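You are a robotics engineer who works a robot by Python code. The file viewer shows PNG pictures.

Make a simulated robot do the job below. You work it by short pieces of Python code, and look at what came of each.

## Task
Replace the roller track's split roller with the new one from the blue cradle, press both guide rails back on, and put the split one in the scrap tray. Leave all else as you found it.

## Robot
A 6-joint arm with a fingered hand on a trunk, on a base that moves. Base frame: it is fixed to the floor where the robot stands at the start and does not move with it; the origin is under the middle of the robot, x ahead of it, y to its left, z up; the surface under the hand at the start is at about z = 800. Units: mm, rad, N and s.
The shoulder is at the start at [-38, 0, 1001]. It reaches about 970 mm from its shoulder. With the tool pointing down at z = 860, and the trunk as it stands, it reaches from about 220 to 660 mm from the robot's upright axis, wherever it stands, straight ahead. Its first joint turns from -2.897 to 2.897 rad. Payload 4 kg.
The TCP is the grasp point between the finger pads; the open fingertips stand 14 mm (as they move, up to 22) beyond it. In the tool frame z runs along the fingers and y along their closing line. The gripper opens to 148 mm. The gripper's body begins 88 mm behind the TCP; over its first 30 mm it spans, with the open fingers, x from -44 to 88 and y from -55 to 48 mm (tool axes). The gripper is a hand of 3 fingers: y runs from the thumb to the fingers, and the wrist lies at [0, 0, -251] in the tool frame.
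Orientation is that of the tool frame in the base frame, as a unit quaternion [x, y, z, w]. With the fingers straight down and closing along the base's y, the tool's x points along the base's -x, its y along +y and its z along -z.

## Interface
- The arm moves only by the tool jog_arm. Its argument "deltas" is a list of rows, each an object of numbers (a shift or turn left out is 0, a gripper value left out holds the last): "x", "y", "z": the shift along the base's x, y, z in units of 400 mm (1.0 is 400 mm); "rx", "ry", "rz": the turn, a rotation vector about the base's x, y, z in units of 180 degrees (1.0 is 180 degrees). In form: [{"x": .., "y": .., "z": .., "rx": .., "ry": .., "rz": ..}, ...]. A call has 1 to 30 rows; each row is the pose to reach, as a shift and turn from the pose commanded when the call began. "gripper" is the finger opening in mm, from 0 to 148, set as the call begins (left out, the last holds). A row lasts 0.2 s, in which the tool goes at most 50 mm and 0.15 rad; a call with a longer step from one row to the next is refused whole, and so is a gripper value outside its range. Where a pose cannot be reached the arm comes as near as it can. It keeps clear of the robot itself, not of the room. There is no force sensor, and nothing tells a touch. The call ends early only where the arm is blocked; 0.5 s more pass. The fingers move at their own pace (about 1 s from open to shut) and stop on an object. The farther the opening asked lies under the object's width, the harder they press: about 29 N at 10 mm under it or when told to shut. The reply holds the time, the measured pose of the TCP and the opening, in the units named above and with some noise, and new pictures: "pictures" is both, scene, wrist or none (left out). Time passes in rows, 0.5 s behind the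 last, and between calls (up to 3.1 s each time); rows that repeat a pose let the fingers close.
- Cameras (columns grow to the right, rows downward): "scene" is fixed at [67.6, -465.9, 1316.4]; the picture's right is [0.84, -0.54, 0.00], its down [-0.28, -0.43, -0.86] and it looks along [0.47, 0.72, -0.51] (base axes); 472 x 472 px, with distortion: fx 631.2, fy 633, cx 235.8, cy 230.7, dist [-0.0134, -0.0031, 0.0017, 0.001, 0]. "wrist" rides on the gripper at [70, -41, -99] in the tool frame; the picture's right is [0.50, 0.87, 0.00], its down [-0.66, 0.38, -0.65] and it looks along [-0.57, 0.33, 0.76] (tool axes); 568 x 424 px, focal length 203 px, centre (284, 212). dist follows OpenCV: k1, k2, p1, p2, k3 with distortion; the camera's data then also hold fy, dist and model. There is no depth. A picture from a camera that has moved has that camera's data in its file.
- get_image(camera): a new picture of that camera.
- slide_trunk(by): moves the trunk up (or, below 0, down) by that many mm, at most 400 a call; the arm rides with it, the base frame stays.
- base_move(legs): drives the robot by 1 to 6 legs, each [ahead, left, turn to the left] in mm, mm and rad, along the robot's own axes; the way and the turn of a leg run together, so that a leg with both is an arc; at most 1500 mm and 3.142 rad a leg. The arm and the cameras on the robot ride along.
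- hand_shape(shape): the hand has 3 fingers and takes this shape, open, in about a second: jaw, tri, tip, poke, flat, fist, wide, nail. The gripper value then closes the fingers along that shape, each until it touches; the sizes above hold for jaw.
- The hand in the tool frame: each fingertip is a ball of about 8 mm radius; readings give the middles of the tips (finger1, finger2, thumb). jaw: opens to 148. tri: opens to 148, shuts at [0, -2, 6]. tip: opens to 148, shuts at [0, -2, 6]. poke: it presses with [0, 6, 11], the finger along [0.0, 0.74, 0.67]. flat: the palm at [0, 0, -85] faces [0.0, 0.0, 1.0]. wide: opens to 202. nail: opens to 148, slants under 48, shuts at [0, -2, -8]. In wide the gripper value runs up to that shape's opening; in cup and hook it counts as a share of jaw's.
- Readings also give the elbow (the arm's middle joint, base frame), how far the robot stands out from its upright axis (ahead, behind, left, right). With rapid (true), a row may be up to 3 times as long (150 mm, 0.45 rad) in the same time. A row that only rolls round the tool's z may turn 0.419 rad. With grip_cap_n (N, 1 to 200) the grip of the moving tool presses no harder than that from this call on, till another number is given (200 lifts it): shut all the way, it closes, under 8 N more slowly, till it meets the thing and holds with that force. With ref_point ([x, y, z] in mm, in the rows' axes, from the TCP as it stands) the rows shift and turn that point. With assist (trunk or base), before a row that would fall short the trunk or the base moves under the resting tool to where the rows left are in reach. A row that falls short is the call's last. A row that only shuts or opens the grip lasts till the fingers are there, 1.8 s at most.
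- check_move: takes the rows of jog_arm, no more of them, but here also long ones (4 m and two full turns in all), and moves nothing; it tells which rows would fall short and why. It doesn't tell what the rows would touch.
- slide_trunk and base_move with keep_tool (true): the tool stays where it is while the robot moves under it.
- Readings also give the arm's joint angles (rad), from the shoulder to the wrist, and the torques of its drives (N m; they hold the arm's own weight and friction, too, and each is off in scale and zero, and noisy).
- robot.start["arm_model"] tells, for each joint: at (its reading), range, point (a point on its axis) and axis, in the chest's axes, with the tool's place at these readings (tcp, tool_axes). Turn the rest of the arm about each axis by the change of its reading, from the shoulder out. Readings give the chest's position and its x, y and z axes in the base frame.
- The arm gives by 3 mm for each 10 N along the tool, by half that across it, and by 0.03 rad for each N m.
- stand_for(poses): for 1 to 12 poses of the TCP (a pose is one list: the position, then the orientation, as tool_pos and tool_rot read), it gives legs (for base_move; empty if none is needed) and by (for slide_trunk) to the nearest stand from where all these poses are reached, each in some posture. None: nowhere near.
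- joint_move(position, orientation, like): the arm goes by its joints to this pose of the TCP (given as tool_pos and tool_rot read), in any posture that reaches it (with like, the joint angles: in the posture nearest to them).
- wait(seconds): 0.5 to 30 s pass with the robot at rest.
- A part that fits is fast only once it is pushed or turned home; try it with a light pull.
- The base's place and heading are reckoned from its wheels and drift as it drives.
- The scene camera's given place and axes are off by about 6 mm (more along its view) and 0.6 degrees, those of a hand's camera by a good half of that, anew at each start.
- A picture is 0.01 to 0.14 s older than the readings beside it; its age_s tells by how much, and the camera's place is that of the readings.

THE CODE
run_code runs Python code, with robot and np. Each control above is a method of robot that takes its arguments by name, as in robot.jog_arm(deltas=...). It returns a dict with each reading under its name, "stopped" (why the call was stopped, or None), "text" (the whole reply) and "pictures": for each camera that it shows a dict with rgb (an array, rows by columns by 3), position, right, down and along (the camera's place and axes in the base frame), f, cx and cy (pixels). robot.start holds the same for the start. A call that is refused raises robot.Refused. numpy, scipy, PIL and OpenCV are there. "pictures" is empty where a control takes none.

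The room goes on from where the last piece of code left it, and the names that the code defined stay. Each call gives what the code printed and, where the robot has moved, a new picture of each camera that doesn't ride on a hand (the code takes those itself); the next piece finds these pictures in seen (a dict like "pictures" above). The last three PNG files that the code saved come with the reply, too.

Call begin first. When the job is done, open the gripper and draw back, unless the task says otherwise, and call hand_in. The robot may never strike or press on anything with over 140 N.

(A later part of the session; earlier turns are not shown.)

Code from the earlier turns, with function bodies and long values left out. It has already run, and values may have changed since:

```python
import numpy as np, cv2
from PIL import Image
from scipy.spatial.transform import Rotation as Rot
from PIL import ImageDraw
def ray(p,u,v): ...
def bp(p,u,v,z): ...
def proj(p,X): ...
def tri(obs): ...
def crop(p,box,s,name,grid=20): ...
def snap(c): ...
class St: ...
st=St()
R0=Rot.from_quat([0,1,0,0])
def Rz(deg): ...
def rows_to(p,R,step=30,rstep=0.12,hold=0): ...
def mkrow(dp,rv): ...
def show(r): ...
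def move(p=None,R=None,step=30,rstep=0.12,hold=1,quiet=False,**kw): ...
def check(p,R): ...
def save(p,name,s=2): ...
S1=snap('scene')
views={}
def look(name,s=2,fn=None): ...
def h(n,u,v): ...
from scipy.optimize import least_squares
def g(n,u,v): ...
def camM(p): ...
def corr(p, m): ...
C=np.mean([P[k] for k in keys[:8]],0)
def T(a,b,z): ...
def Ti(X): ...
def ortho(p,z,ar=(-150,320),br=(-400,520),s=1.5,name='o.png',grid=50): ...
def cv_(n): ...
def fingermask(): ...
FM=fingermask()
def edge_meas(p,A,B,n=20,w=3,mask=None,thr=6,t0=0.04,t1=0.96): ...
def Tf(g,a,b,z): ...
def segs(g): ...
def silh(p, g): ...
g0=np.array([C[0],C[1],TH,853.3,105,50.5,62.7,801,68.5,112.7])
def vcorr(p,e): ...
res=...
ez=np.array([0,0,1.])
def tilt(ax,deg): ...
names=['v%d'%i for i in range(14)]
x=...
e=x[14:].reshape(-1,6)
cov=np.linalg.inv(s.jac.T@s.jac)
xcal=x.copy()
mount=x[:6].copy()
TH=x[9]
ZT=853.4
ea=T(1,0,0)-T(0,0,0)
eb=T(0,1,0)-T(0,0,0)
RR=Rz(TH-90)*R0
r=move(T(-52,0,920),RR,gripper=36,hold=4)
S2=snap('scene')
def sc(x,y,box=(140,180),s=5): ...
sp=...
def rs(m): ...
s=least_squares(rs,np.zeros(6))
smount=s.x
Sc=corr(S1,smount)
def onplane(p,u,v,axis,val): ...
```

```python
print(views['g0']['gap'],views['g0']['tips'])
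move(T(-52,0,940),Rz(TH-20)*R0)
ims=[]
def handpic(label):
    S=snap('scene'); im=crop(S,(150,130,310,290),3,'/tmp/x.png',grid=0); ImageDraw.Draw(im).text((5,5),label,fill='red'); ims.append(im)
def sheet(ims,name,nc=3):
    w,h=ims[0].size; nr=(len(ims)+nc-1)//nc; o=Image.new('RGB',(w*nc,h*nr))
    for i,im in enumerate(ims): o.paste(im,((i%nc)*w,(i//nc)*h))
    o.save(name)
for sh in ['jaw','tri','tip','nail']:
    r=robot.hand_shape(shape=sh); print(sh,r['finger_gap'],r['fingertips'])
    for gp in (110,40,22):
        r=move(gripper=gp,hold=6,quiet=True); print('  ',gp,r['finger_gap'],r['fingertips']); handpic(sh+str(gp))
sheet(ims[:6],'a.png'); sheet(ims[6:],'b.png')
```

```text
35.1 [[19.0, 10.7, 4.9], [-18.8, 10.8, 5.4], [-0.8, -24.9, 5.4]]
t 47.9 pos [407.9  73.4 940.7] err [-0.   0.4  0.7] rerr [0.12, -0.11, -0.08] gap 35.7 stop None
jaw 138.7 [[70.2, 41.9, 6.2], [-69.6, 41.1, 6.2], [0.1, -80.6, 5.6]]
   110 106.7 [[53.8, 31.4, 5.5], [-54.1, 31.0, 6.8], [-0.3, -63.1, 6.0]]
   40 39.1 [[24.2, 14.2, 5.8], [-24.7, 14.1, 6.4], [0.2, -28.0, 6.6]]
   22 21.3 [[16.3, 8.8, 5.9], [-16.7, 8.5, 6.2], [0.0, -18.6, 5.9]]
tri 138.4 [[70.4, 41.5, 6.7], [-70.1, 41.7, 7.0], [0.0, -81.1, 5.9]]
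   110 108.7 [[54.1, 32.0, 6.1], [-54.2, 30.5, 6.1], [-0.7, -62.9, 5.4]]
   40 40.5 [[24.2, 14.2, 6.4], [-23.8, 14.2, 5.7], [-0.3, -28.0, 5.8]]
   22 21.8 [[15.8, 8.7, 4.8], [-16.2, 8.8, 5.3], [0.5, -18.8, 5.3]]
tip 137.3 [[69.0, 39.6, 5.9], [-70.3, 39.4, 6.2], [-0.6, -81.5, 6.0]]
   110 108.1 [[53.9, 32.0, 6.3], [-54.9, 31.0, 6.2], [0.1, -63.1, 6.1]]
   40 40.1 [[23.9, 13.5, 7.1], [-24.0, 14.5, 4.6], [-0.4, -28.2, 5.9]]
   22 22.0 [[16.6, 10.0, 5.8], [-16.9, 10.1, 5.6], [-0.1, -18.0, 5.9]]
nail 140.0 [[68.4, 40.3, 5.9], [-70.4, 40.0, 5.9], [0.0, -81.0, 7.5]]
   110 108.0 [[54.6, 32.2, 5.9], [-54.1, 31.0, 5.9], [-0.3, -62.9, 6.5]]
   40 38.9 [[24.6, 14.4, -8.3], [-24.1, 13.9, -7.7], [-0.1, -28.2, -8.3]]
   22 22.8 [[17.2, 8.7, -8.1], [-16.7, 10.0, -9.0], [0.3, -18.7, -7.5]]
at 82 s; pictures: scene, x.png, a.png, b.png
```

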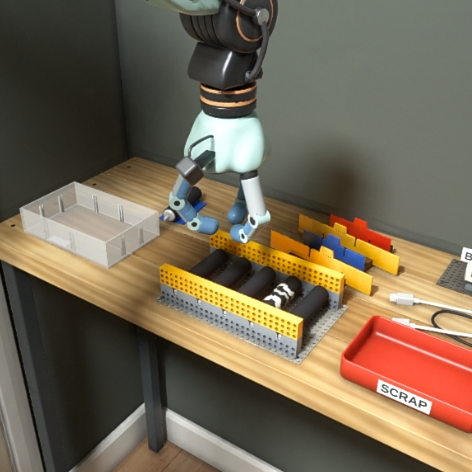

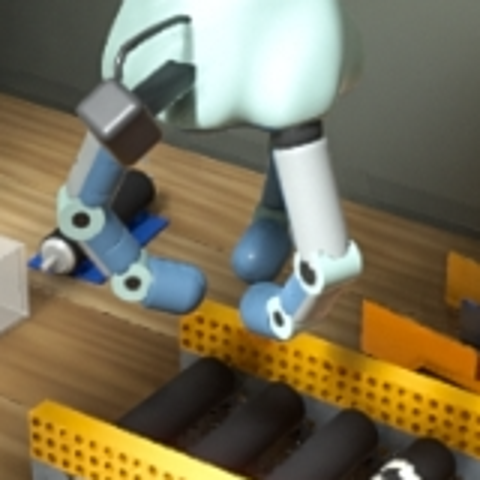

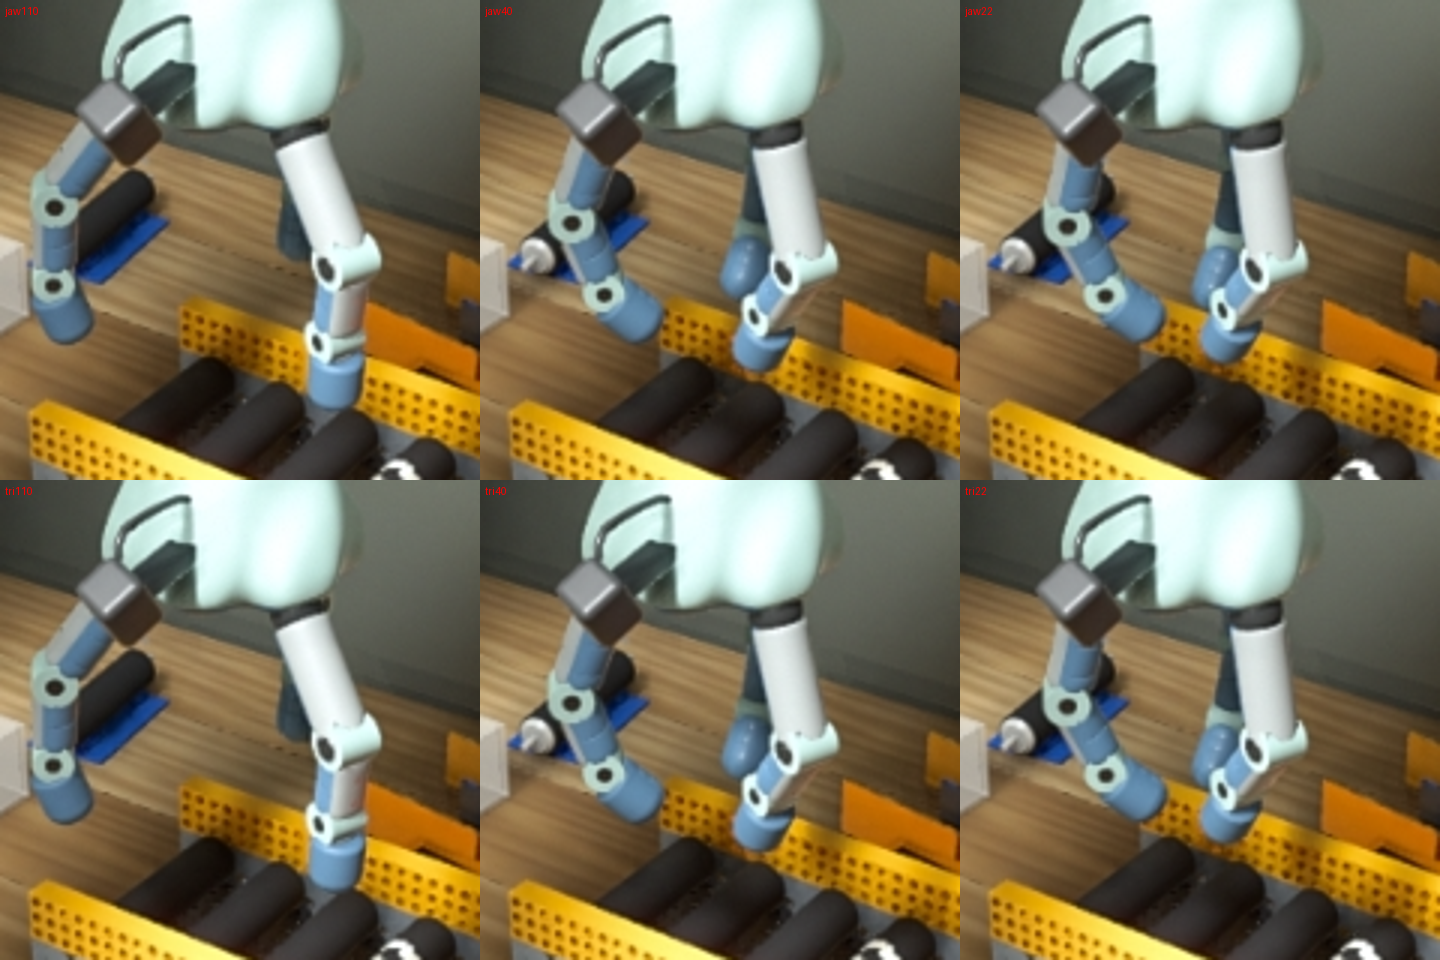

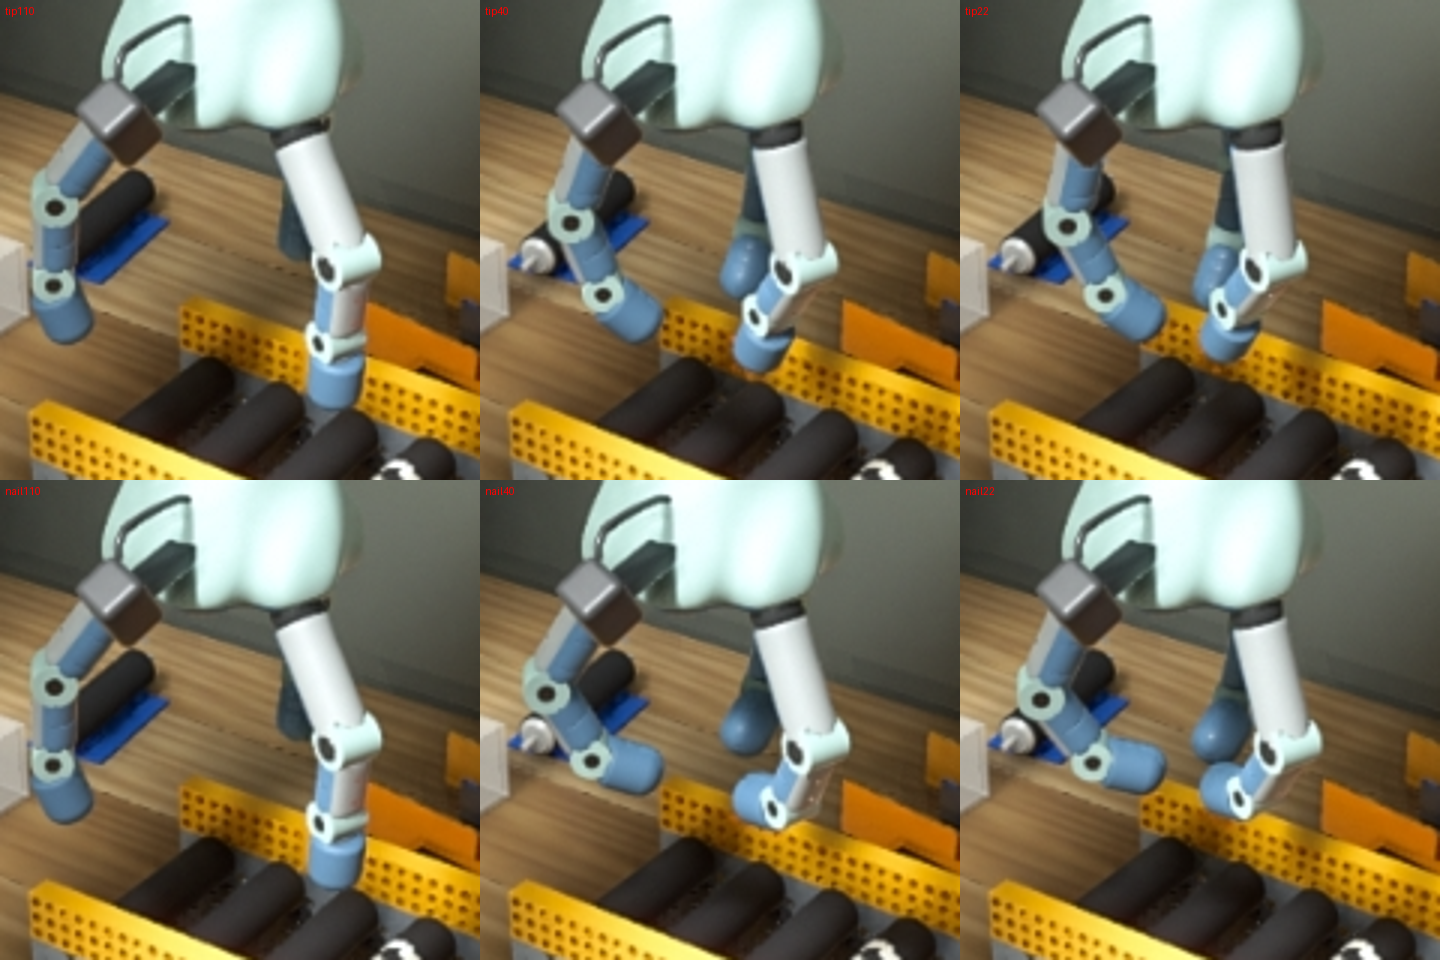

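```python
robot.hand_shape(shape='jaw')
def meas(n=3):
    ps=[];qs=[]
    for i in range(n):
        r=robot.wait(seconds=0.5); ps.append(r['tool_pos']); qs.append(r['tool_rot'])
    st.last=r
    return np.mean(ps,0),Rot.from_quat(qs).mean()
def settle(p,R,it=3,tol=0.4,rtol=0.15):
    for i in range(it):
        pm,Rm=meas(3); e=np.array(p)-pm; er=(R*Rm.inv()).as_rotvec()
        if np.abs(e).max()<tol and np.degrees(np.abs(er).max())<rtol: break
        move(st.p+0.8*e,Rot.from_rotvec(0.8*er)*st.R,quiet=True,hold=1)
    else: pm,Rm=meas(3)
    print('settled',Ti(pm),'err',Ti(pm)-Ti(p),'rerr',np.degrees((Rm*R.inv()).as_rotvec()),'cmd',Ti(st.p))
    return pm,Rm
def scene(name='a.png',box=(140,180,380,380),s=5):
    S=snap('scene'); crop(S,box,s,name); return corr(S,smount)
move(T(-51.8,0,900),RR,gripper=46,hold=6)
move(T(-51.8,0,872),RR); settle(T(-51.8,0,872),RR); look('n0')
move(st.p+[0,0,-22],step=6); settle(T(-51.8,0,850),RR); look('n1'); print(st.last['fingertips']); Sn=scene()
```

```text
t 86.4 pos [408.3  72.3 900.1] err [ 0.21 -0.78  0.1 ] rerr [-0.16, -0.03, -0.1] gap 44.2 stop None
t 87.3 pos [408.9  72.6 870.7] err [ 0.81 -0.48 -1.3 ] rerr [-0.16, -0.03, -0.1] gap 44.2 stop None
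settled [-51.89   1.04 870.8 ] err [-0.09  1.04 -1.2 ] rerr [0.57 0.03 0.06] cmd [-52.56   0.6  872.4 ]
t 96.4 pos [408.7  75.2 848.8] err [ 1.55  1.86 -1.6 ] rerr [0.19, -0.04, -0.18] gap 44.2 stop None
settled [-52.97  -1.   851.5 ] err [-1.17 -1.    1.5 ] rerr [-0.06 -0.1   0.06] cmd [-53.16   0.27 851.04]
[[25.8, 14.6, 5.6], [-26.2, 15.2, 6.1], [-0.3, -31.2, 6.3]]
at 104 s; pictures: scene, v_n0.png, v_n1.png, a.png
```

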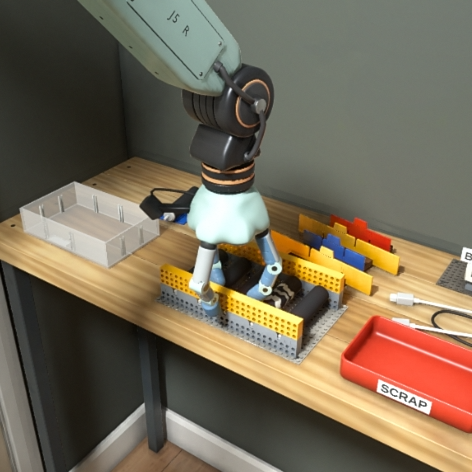

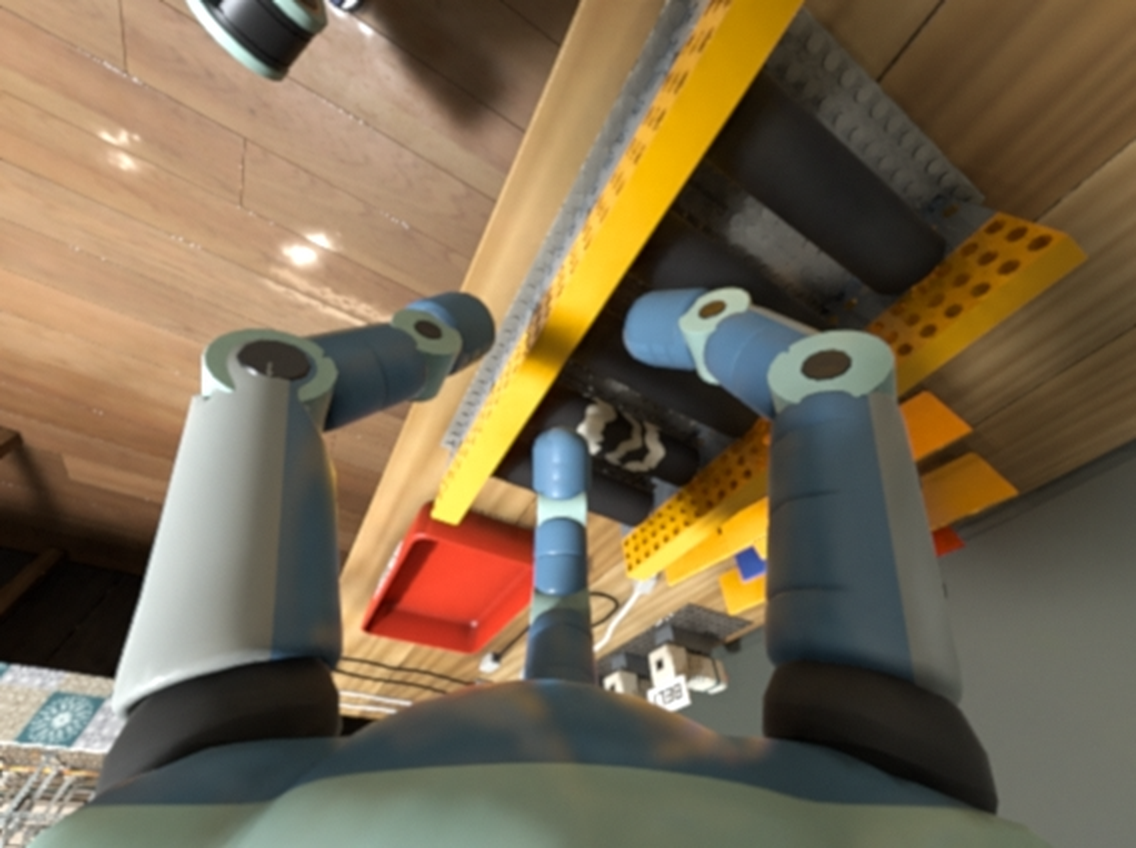

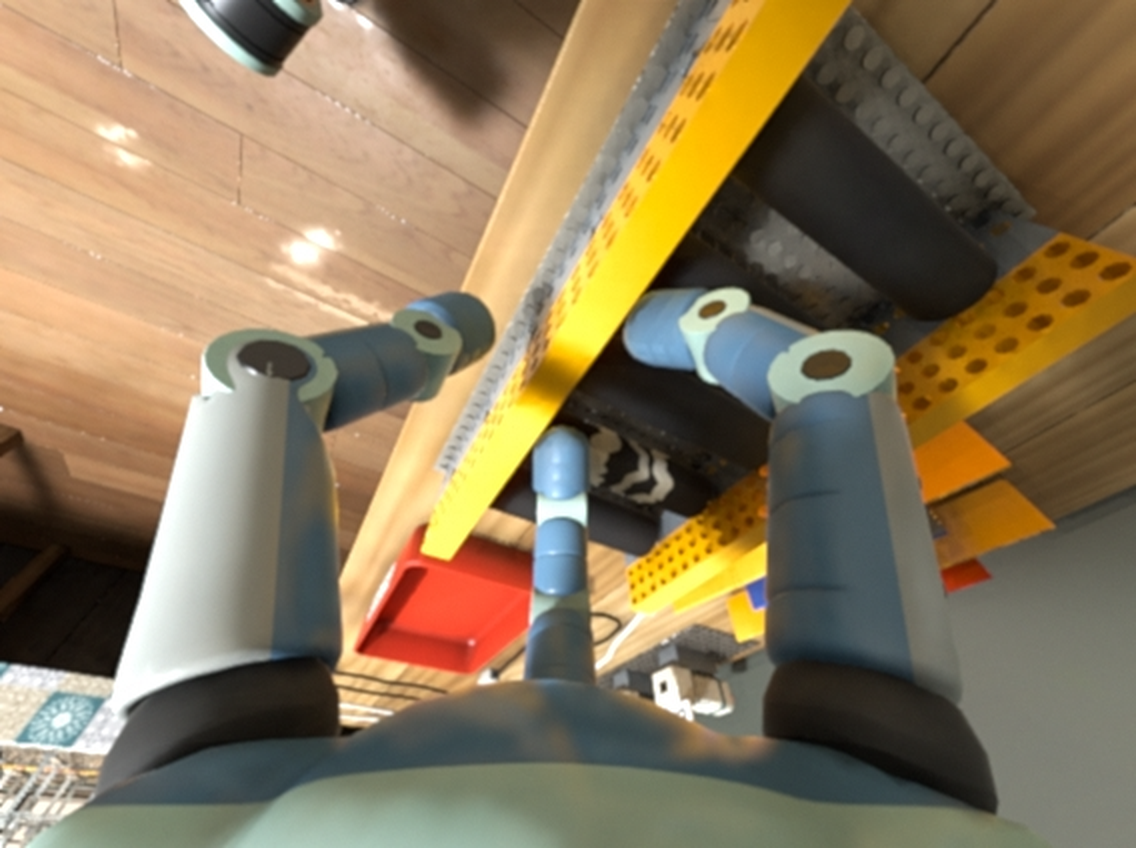

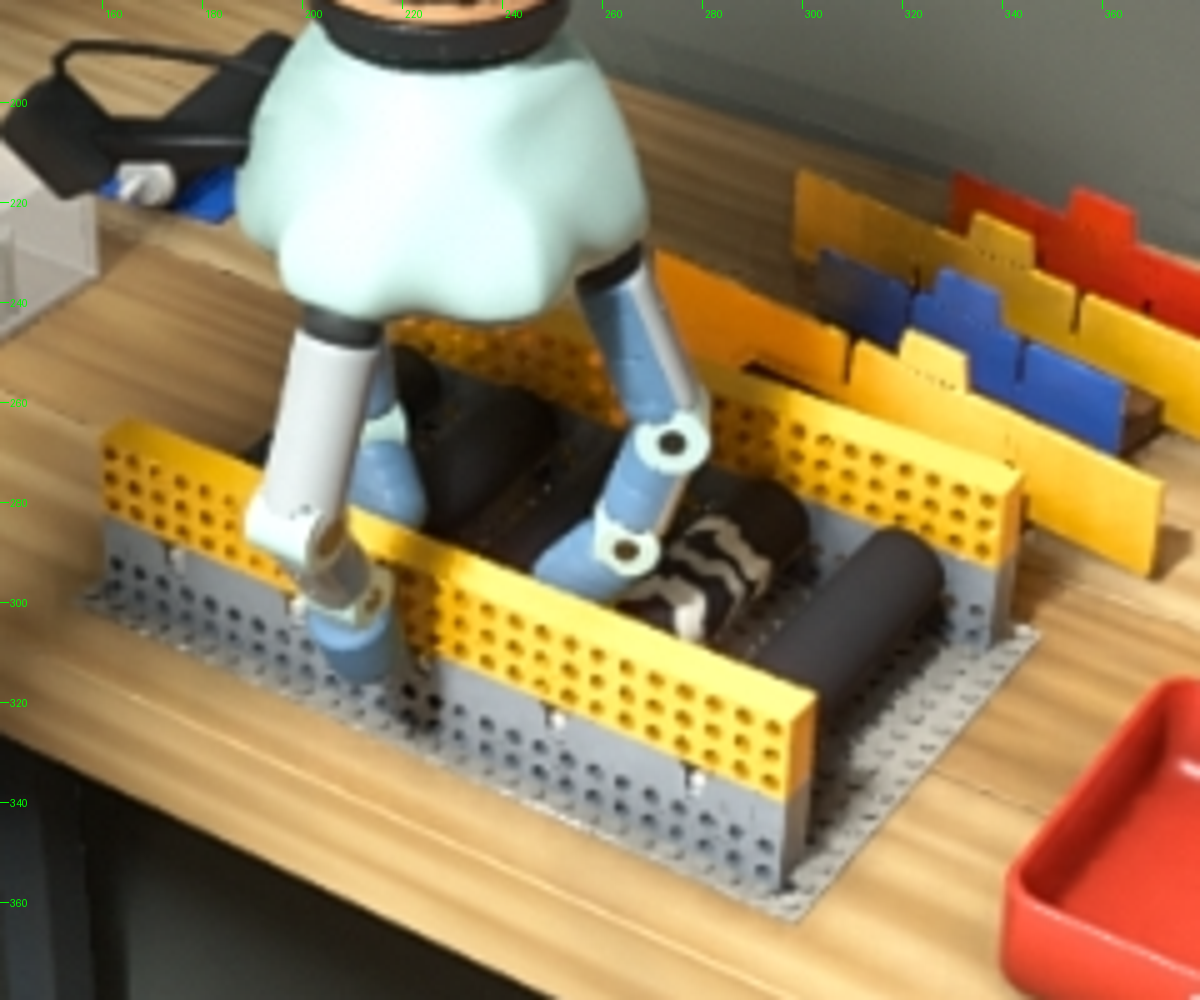

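```python
def pr(r,R=None):
    R=R or st.R
    print(r['time'],Ti(np.array(r['tool_pos'])),np.degrees((Rot.from_quat(r['tool_rot'])*R.inv()).as_rotvec()),r['finger_gap'],r['joint torques'])
for i in range(8): pr(robot.wait(seconds=0.5),RR)
print('cmd',Ti(st.p))
for i in range(4): pr(move(quiet=True,hold=0),RR)
for i in range(4): pr(move(st.p+[0,0,-0.5],quiet=True,hold=0),RR)
```

```text
104.8 [-53.06  -0.96 851.5 ] [-0.06 -0.1   0.06] 44.2 [0.64, -15.29, 1.09, -5.15, -0.08, 0.04, 0.09]
105.3 [-53.06  -0.96 851.5 ] [-0.06 -0.1   0.06] 44.2 [0.63, -15.35, 1.15, -5.24, -0.11, 0.06, 0.08]
105.8 [-52.97  -1.   851.5 ] [-0.06 -0.1   0.06] 44.2 [0.52, -15.37, 1.07, -5.23, -0.1, 0.05, 0.08]
106.3 [-52.97  -1.   851.5 ] [-0.06 -0.1   0.06] 44.2 [0.63, -15.34, 0.97, -5.15, -0.09, 0.04, 0.06]
106.9 [-52.97  -1.   851.5 ] [-0.06 -0.1   0.06] 44.2 [0.54, -15.23, 0.99, -5.21, -0.11, 0.06, 0.08]
107.4 [-52.97  -1.   851.5 ] [-0.06 -0.1   0.06] 44.2 [0.39, -15.39, 1.02, -5.22, -0.06, 0.06, 0.11]
107.9 [-52.97  -1.   851.5 ] [-0.06 -0.1   0.06] 44.2 [0.68, -15.33, 1.02, -5.17, -0.09, 0.06, 0.08]
108.4 [-53.06  -0.96 851.5 ] [-0.06 -0.1   0.06] 44.2 [0.51, -15.28, 1.06, -5.12, -0.11, 0.06, 0.1]
cmd [-53.16   0.27 851.04]
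108.6 [-52.97  -1.   851.5 ] [-0.06 -0.1   0.06] 44.2 [0.77, -15.27, 1.01, -5.24, -0.07, 0.07, 0.08]
108.9 [-53.06  -0.96 851.5 ] [-0.06 -0.1   0.06] 44.2 [0.74, -15.3, 1.04, -5.13, -0.1, 0.06, 0.07]
109.2 [-52.97  -1.   851.5 ] [-0.06 -0.1   0.06] 44.2 [0.6, -15.29, 1.18, -5.15, -0.09, 0.09, 0.07]
109.5 [-53.06  -0.96 851.5 ] [-0.06 -0.1   0.06] 44.2 [0.79, -15.36, 1.09, -5.22, -0.09, 0.05, 0.07]
110.1 [-51.2   -0.66 850.2 ] [-0.06 -0.1   0.06] 44.2 [0.67, -15.05, 0.91, -5.07, -0.12, -0.01, 0.12]
110.5 [-52.06   0.9  849.5 ] [-0.06 -0.1   0.06] 44.2 [0.63, -15.13, 1.04, -5.1, -0.11, 0.03, 0.09]
110.8 [-52.15   0.94 849.5 ] [-0.06 -0.1   0.06] 44.2 [0.66, -15.45, 1.0, -5.12, -0.09, 0.07, 0.07]
111.1 [-52.15   0.94 849.5 ] [-0.06 -0.1   0.06] 44.2 [0.59, -15.46, 1.07, -5.25, -0.09, 0.05, 0.09]
at 111 s; pictures: scene
```

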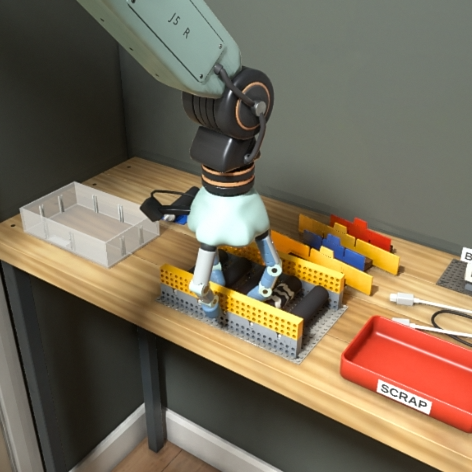

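```python
ps=[];Rs=[]
for n,p in views.items():
    Rt=Rot.from_quat(p['tq']); ps.append(Rt.inv().apply(p['position']-p['tp'])); Rs.append((Rt.inv()*Rot.from_matrix(camM(p))).as_quat())
print(np.array(ps)); camp=np.mean(ps,0); camR=Rot.from_quat(Rs).mean(); print(camp,np.degrees([(Rot.from_quat(q)*camR.inv()).magnitude() for q in Rs]))
camp2=camp+camR.apply(mount[:3]); camR2=camR*Rot.from_rotvec(mount[3:6])
def camat(p,tp,R):
    q=dict(p); q['position']=np.array(tp)+R.apply(camp2); M=(R*camR2).as_matrix(); q['right'],q['down'],q['along']=M.T; q['tp']=np.array(tp); return q
_look=look
def look(name,s=2,fn=None):
    p=_look(name,s,fn); p['cp']=st.p.copy(); p['cR']=st.R; return p
def cc(n): p=views[n]; return camat(p,p['cp'],p['cR'])
HW=6.6; AC=56.56; HL=105.15
def railsegs(sg,p):
    c=Ti(p['position']);S=[];a0=sg*AC
    for e in(-1,1):
        if e*(c[0]-a0)<HW-2: S.append((T(a0+e*HW,-HL,ZT),T(a0+e*HW,HL,ZT),24))
        if e*c[1]<HL-3: S.append((T(a0-HW*.6,e*HL,ZT),T(a0+HW*.6,e*HL,ZT),4))
    return S
def overlay(p,S,name,s=2,box=None):
    box=box or (0,0,p['rgb'].shape[1],p['rgb'].shape[0])
    im=crop(p,box,s,name); d=ImageDraw.Draw(im)
    for sg in S:
        A,B=sg[0],sg[1]; X=A+(B-A)*np.linspace(0,1,30)[:,None]; X=X[(X-p['position'])@p['along']>10]
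        uv=(proj(p,X)-box[:2]+.5)*s
        for u,v in uv: d.ellipse([u-1,v-1,u+1,v+1],fill=(255,0,255))
    im.save(name)
def handmask(p):
    im=p['rgb'].astype(float); return None
for i in range(6):
    move(T(-51.8,0,851+(i%2)*3),RR,quiet=True,hold=2); p=look('t%d'%i,fn='w.png'); print(Ti(p['tp'])-Ti(p['cp']),np.degrees((Rot.from_quat(p['tq'])*RR.inv()).as_rotvec()),st.last['joint angles'])
def shift(p,q,box):
    a=cv2.cvtColor(p['rgb'],cv2.COLOR_RGB2GRAY)[box[1]:box[3],box[0]:box[2]].astype(np.float32);b=cv2.cvtColor(q['rgb'],cv2.COLOR_RGB2GRAY)[box[1]:box[3],box[0]:box[2]].astype(np.float32)
    W=np.eye(2,3,dtype=np.float32); cv2.findTransformECC(a,b,W,cv2.MOTION_TRANSLATION,(3,100,1e-6),None,3); return W[:,2]
for a,b in((0,2),(0,4),(1,3),(1,5)):
    print(a,b,[shift(views['t%d'%a],views['t%d'%b],bx) for bx in((470,100,565,170),(180,250,250,340),(100,5,180,60))])
q=cc('t4'); overlay(q,railsegs(-1,q)+railsegs(1,q),'a.png')
```

```text
[[ 70.27 -40.49 -99.88]
 [ 70.61 -40.23 -98.98]
 [ 70.66 -39.13 -99.09]
 [ 71.28 -40.12 -99.09]
 [ 71.05 -40.84 -98.52]
 [ 70.49 -41.   -98.46]
 [ 70.12 -40.86 -99.15]
 [ 69.88 -42.28 -99.37]
 [ 70.52 -41.52 -98.86]
 [ 69.43 -40.97 -97.6 ]
 [ 70.41 -40.47 -97.19]
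 [ 70.99 -40.44 -98.29]
 [ 69.35 -41.34 -96.67]
 [ 69.41 -41.2  -98.09]
 [ 70.13 -39.62 -98.79]
 [ 69.9  -40.57 -99.18]
 [ 72.04 -38.44 -99.86]]
[ 70.38 -40.56 -98.65] [0.07 0.09 0.13 0.14 0.19 0.11 0.14 0.15 0.19 0.09 0.06 0.18 0.2  0.08
 0.14 0.08 0.17]
[ 1.46  0.6  -1.  ] [-0.06 -0.1   0.06] [-0.176, 0.229, 0.0, 1.963, -0.054, 0.756, -0.188]
[ 0.96  1.47 -0.9 ] [-0.06 -0.1   0.06] [-0.18, 0.223, 0.0, 1.962, -0.054, 0.763, -0.185]
[ 2.28  1.77 -0.4 ] [-0.06 -0.1   0.06] [-0.178, 0.229, 0.0, 1.963, -0.054, 0.756, -0.185]
[ 0.97  1.24 -1.8 ] [-0.06 -0.1   0.06] [-0.18, 0.223, 0.0, 1.962, -0.054, 0.763, -0.185]
[ 1.23  0.81 -1.3 ] [-0.06 -0.1   0.06] [-0.176, 0.229, 0.0, 1.963, -0.054, 0.756, -0.188]
[ 0.78  0.02 -0.9 ] [-0.06 -0.1   0.06] [-0.176, 0.223, 0.0, 1.962, -0.052, 0.761, -0.19]
0 2 [array([-3.2 ,  2.03], dtype=float32), array([-0.58,  0.47], dtype=float32), array([-0.2,  0.7], dtype=float32)]
0 4 [array([0.05, 0.09], dtype=float32), array([0.03, 0.  ], dtype=float32), array([ 0.02, -0.02], dtype=float32)]
1 3 [array([0.02, 0.06], dtype=float32), array([0.03, 0.  ], dtype=float32), array([0.05, 0.  ], dtype=float32)]
1 5 [array([ 3.76, -1.5 ], dtype=float32), array([ 0.55, -0.06], dtype=float32), array([ 0.14, -0.67], dtype=float32)]
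at 117 s; pictures: scene, w.png, a.png
```

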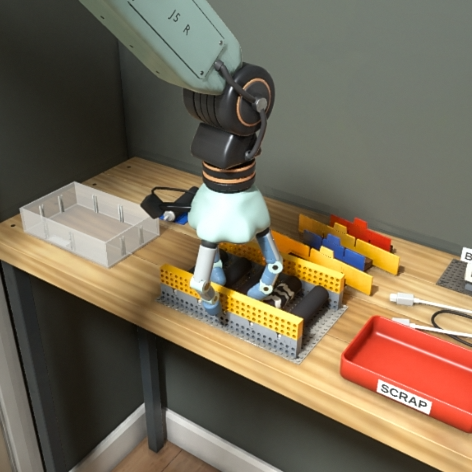

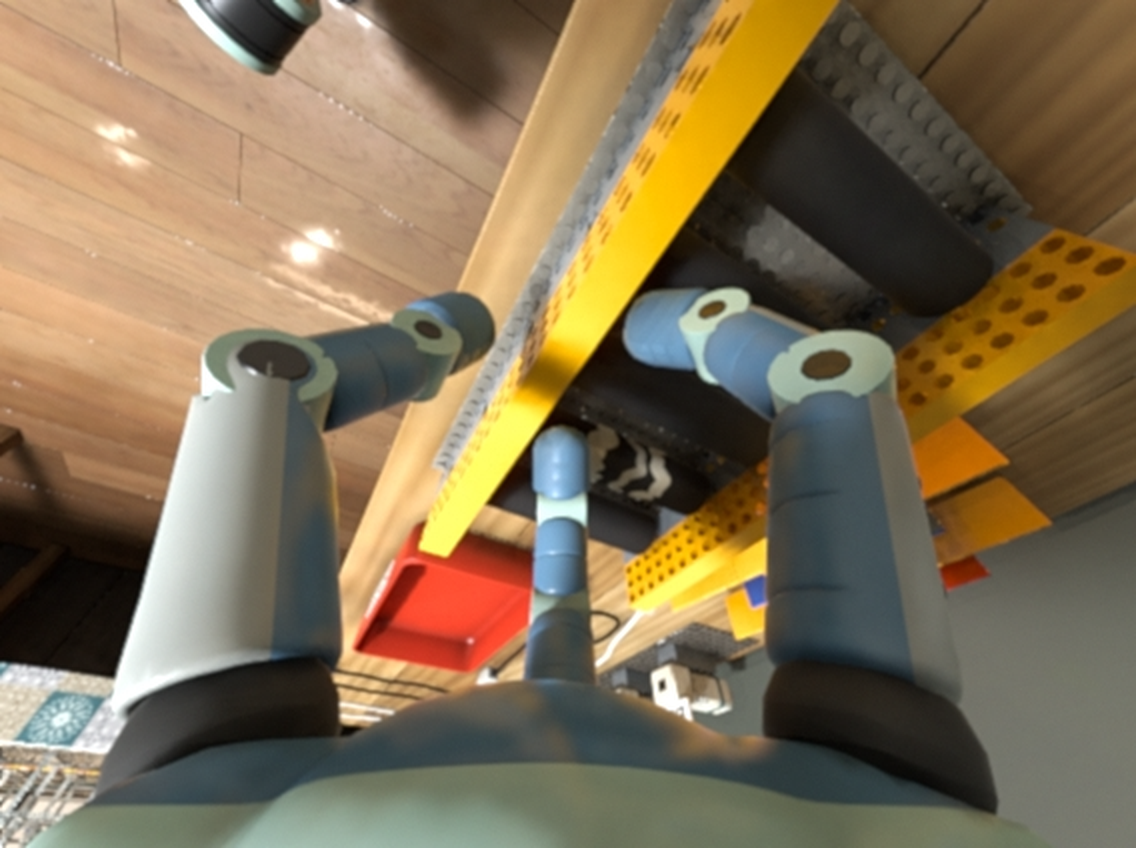

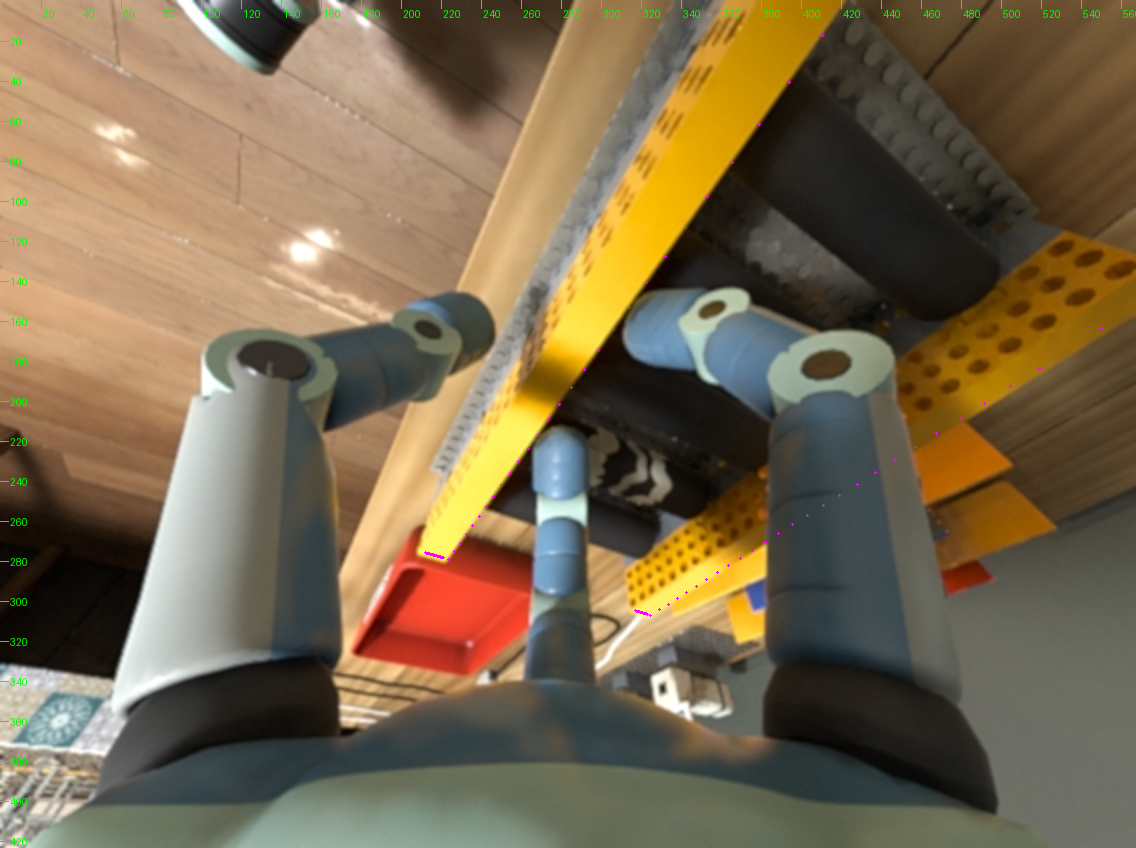

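```python
camp=np.array([70.38,-40.56,-98.65])
def campose(p):
    R=Rot.from_matrix(camM(p))*camR.inv(); return p['position']-R.apply(camp),R
for i in range(6):
    p=views['t%d'%i]; tp,R=campose(p); print(i,p['position'],Ti(tp),np.degrees((R*RR.inv()).as_rotvec()),Ti(p['tp']))
for i in range(4):
    p=snap('wrist'); print(p['position'],p['right'].tolist())
```

```text
0 [343.3 123.9 948.7] [-51.17   1.35 850.26] [-0.21 -0.02  0.02] [-50.34   0.6  850.  ]
1 [344.2 124.6 952.2] [-49.99   1.68 853.76] [-0.14 -0.08 -0.02] [-50.84   1.47 853.1 ]
2 [344.1 124.1 948.4] [-50.47   1.25 849.89] [-0.24  0.06  0.04] [-49.52   1.77 850.6 ]
3 [343.1 124.1 951.9] [-51.29   1.75 853.35] [-0.13  0.01  0.01] [-50.83   1.24 852.2 ]
4 [344.9 123.8 948.8] [-49.73   0.59 850.39] [-0.22 -0.05 -0.  ] [-50.57   0.81 849.7 ]
5 [343.9 122.6 952.1] [-51.22   0.09 853.49] [-0.11  0.05 -0.02] [-51.02   0.02 853.1 ]
[343.9 122.6 952.1] [0.603, 0.7978, -0.0011]
[343.9 122.6 952.1] [0.603, 0.7978, -0.0011]
[343.9 122.6 952.1] [0.603, 0.7978, -0.0011]
[343.9 122.6 952.1] [0.603, 0.7978, -0.0011]
at 117 s; pictures: none, as the robot has not moved
```

```python
AM=robot.start['arm_model']
CH_p=np.array([-67.25,0.4,1006.5]); CH_R=np.array([[0.9806,0,-0.196],[0,1,0],[0.196,0,0.9806]]).T
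def fk(q,jac=False):
    Rm=np.eye(3);t=np.zeros(3);J=[]
    for qi,a0,pt,ax in zip(q,AM['at'],AM['point'],AM['axis']):
        ax=np.array(ax);pt=np.array(pt)
        if np.linalg.norm(ax)<.5: J.append((np.zeros(3),np.zeros(3))); continue
        ax=ax/np.linalg.norm(ax); J.append((CH_R@(Rm@ax),CH_p+CH_R@(Rm@pt+t)))
        Rj=Rot.from_rotvec(ax*(qi-a0)).as_matrix(); t=t+Rm@(pt-Rj@pt); Rm=Rm@Rj
    p=CH_p+CH_R@(Rm@np.array(AM['tcp'])+t); R=Rot.from_matrix(CH_R@Rm@np.array(AM['tool_axes']).T)
    if jac: return p,R,np.array([np.r_[np.cross(a,p-o)/1000,a] for a,o in J]).T
    return p,R
for q in ([-0.176, 0.229, 0.0, 1.963, -0.054, 0.756, -0.188],[-0.18, 0.223, 0.0, 1.962, -0.054, 0.763, -0.185],[-0.178, 0.229, 0.0, 1.963, -0.054, 0.756, -0.185],[-0.176, 0.223, 0.0, 1.962, -0.052, 0.761, -0.19]):
    p,R=fk(q);print(Ti(p),np.degrees((R*RR.inv()).as_rotvec()))
ref={}
def setref(r=None): ref['tq']=np.array((r or st.last)['joint torques'])
def pr(r=None,R=None):
    r=r or st.last; R=R or st.R; p,Rf,J=fk(r['joint angles'],True); s=''
    if 'tq' in ref:
        dt=np.array(r['joint torques'])-ref['tq']; k=[0,1,3,4,5,6]
        F=-np.linalg.lstsq(J[:3,k].T,dt[k],rcond=None)[0]; s='F(a,b,z) '+str(np.round([F@ea,F@eb,F[2]],1))
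    print('cmd',Ti(st.p),'fk',Ti(p),'rd',Ti(np.array(r['tool_pos'])),'rot',np.degrees((Rf*R.inv()).as_rotvec()),'gap',r['finger_gap'],s,r['stopped'] or '')
move(T(-52.3,0,850),RR,quiet=True); setref(); pr(); look('n2')
move(gripper=26,hold=4,quiet=True); pr(); print(st.last['fingertips'])
move(gripper=8,hold=6,quiet=True); pr(); print(st.last['fingertips']); look('n3'); Sn=scene()
```

```text
[-50.48   0.6  850.05] [-0.16 -0.02 -0.03]
[-50.44   2.35 853.09] [-0.13 -0.03  0.01]
[-50.25   1.51 850.08] [-0.14 -0.02 -0.08]
[-50.34   0.76 853.03] [-0.07 -0.12 -0.01]
cmd [-52.3  -0.  850. ] fk [-50.13   0.55 849.6 ] rd [-50.44   0.1  851.1 ] rot [-0.15 -0.08 -0.02] gap 44.2 F(a,b,z) [ 0.  0. -0.] 
cmd [-52.3  -0.  850. ] fk [-50.13   0.55 849.6 ] rd [-50.62   0.18 851.1 ] rot [-0.15 -0.08 -0.02] gap 26.3 F(a,b,z) [ 0.5  0.1 -1.4] 
[[17.4, 9.9, 6.2], [-18.8, 9.5, 5.8], [-0.3, -22.0, 6.6]]
cmd [-52.3  -0.  850. ] fk [-51.06   0.78 849.07] rd [-50.66   1.39 848.9 ] rot [-0.16  0.04 -0.02] gap 14.9 F(a,b,z) [-1.8  0.7 -4. ] 
[[5.6, 6.4, 3.0], [-6.7, 6.0, 3.2], [0.0, -16.5, 6.6]]
at 123 s; pictures: scene, v_n2.png, v_n3.png, a.png
```

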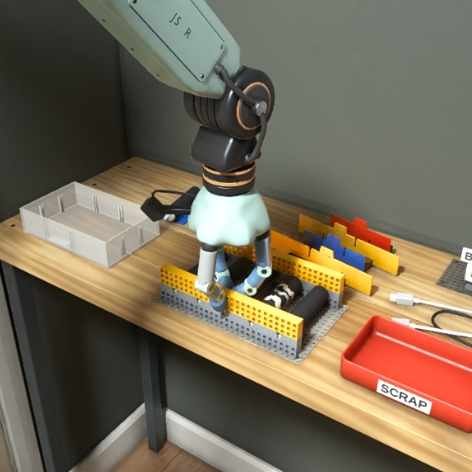

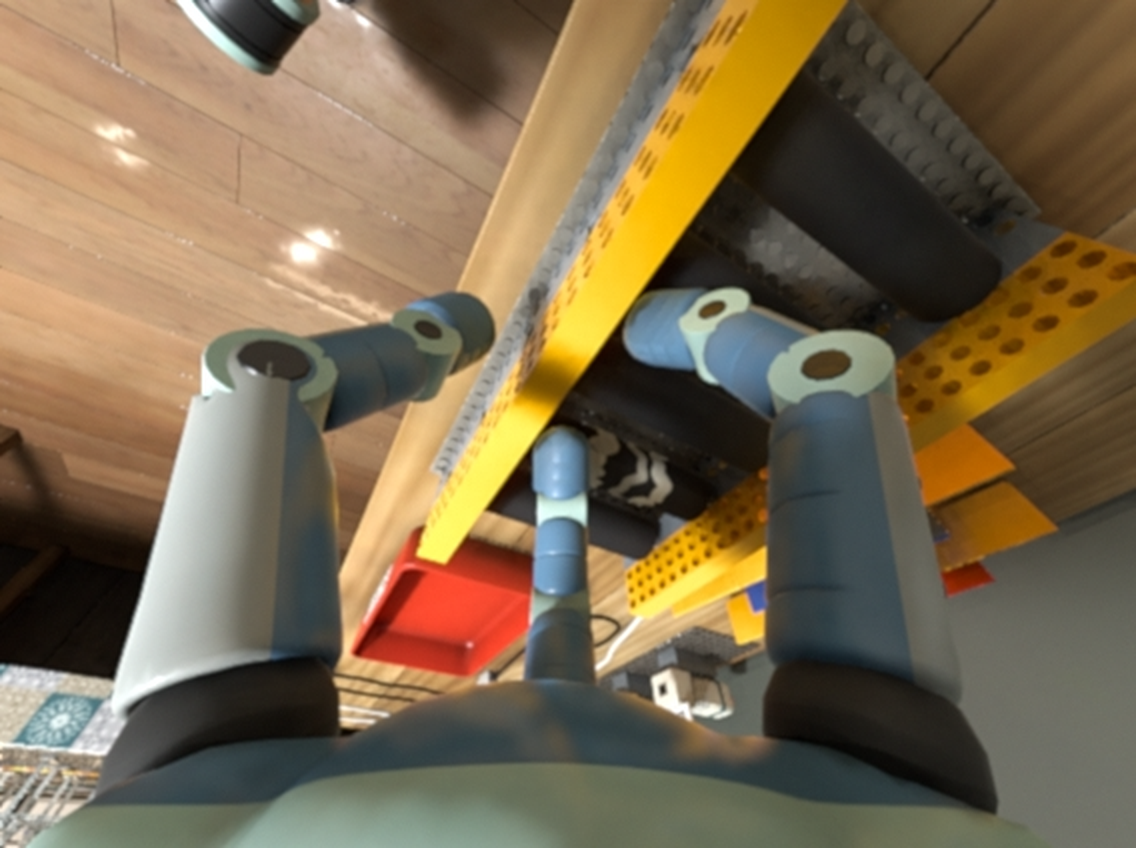

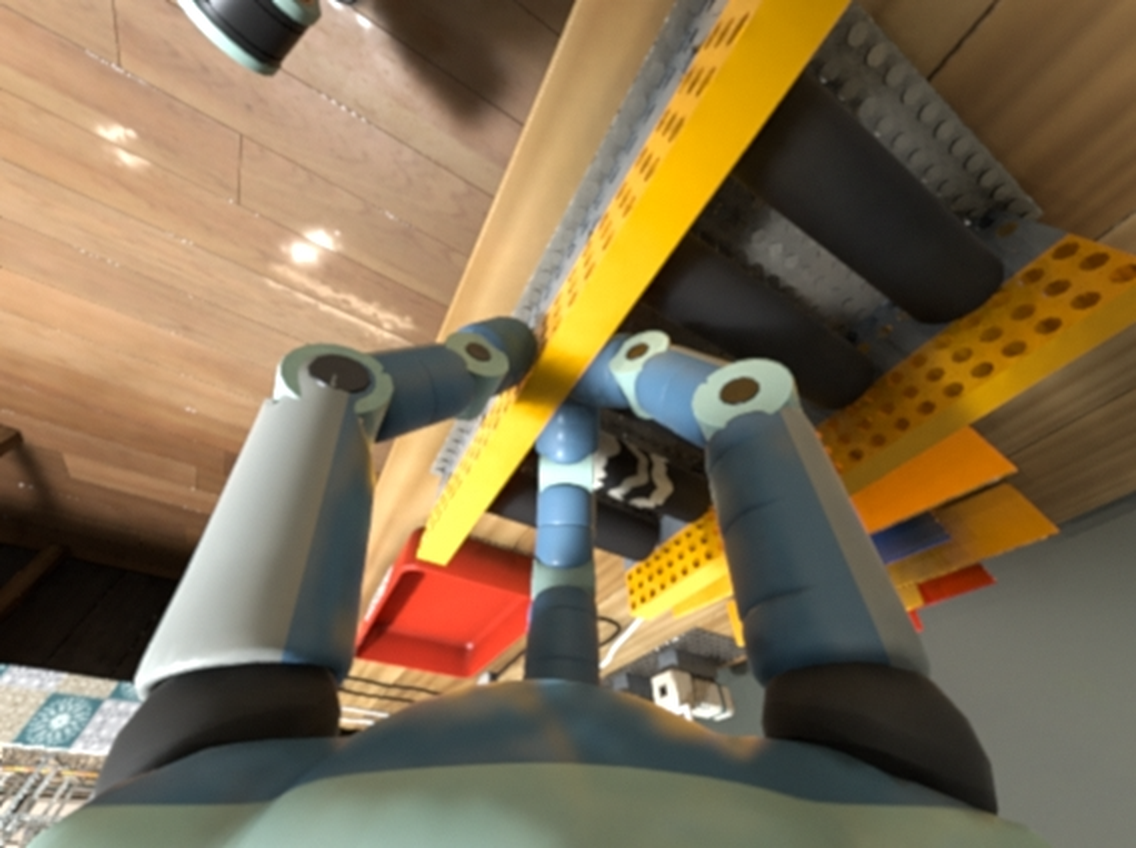

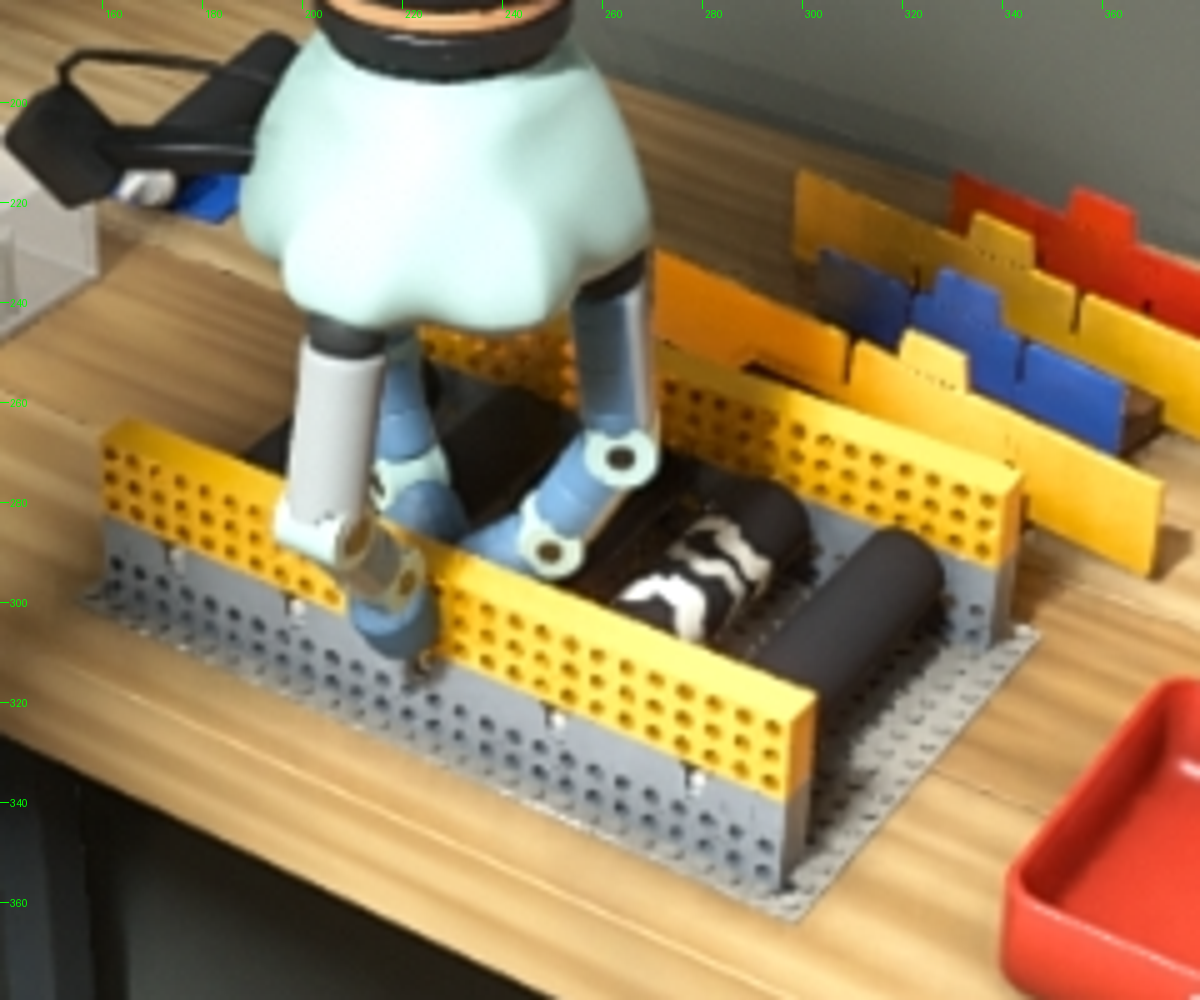

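```python
for i in range(4):
    move(st.p+[0,0,2],quiet=True,hold=1); pr(); print('   ',st.last['fingertips'])
look('n4'); Sn=scene()
```

```text
cmd [-52.3  -0.  852. ] fk [-50.63   0.65 849.6 ] rd [-50.17   1.51 849.2 ] rot [-0.17  0.03 -0.08] gap 14.9 F(a,b,z) [-2.5 -0.9 -6. ] 
    [[5.6, 6.4, 3.0], [-7.0, 6.2, 3.9], [0.5, -17.3, 6.1]]
cmd [-52.3  -0.  854. ] fk [-50.22   0.33 853.57] rd [-50.22   0.12 853.1 ] rot [-0.17 -0.08 -0.04] gap 14.7 F(a,b,z) [-0.5  0.3 -1.3] 
    [[5.4, 5.1, 2.9], [-7.0, 6.2, 3.9], [0.5, -17.3, 6.1]]
cmd [-52.3  -0.  856. ] fk [-50.78   0.3  854.37] rd [-51.71  -0.34 855.5 ] rot [-0.09 -0.12 -0.07] gap 14.7 F(a,b,z) [ 1.2  0.7 -1.7] 
    [[5.4, 5.1, 2.9], [-7.0, 6.2, 3.9], [0.5, -17.3, 6.1]]
cmd [-52.3  -0.  858. ] fk [-51.27   0.72 857.18] rd [-51.67  -0.24 856.7 ] rot [-0.12 -0.01 -0.03] gap 14.8 F(a,b,z) [-0.2 -0.  -1.4] 
    [[5.9, 4.8, 3.8], [-7.0, 6.2, 3.9], [0.5, -17.3, 6.1]]
at 125 s; pictures: scene, v_n4.png, a.png
```

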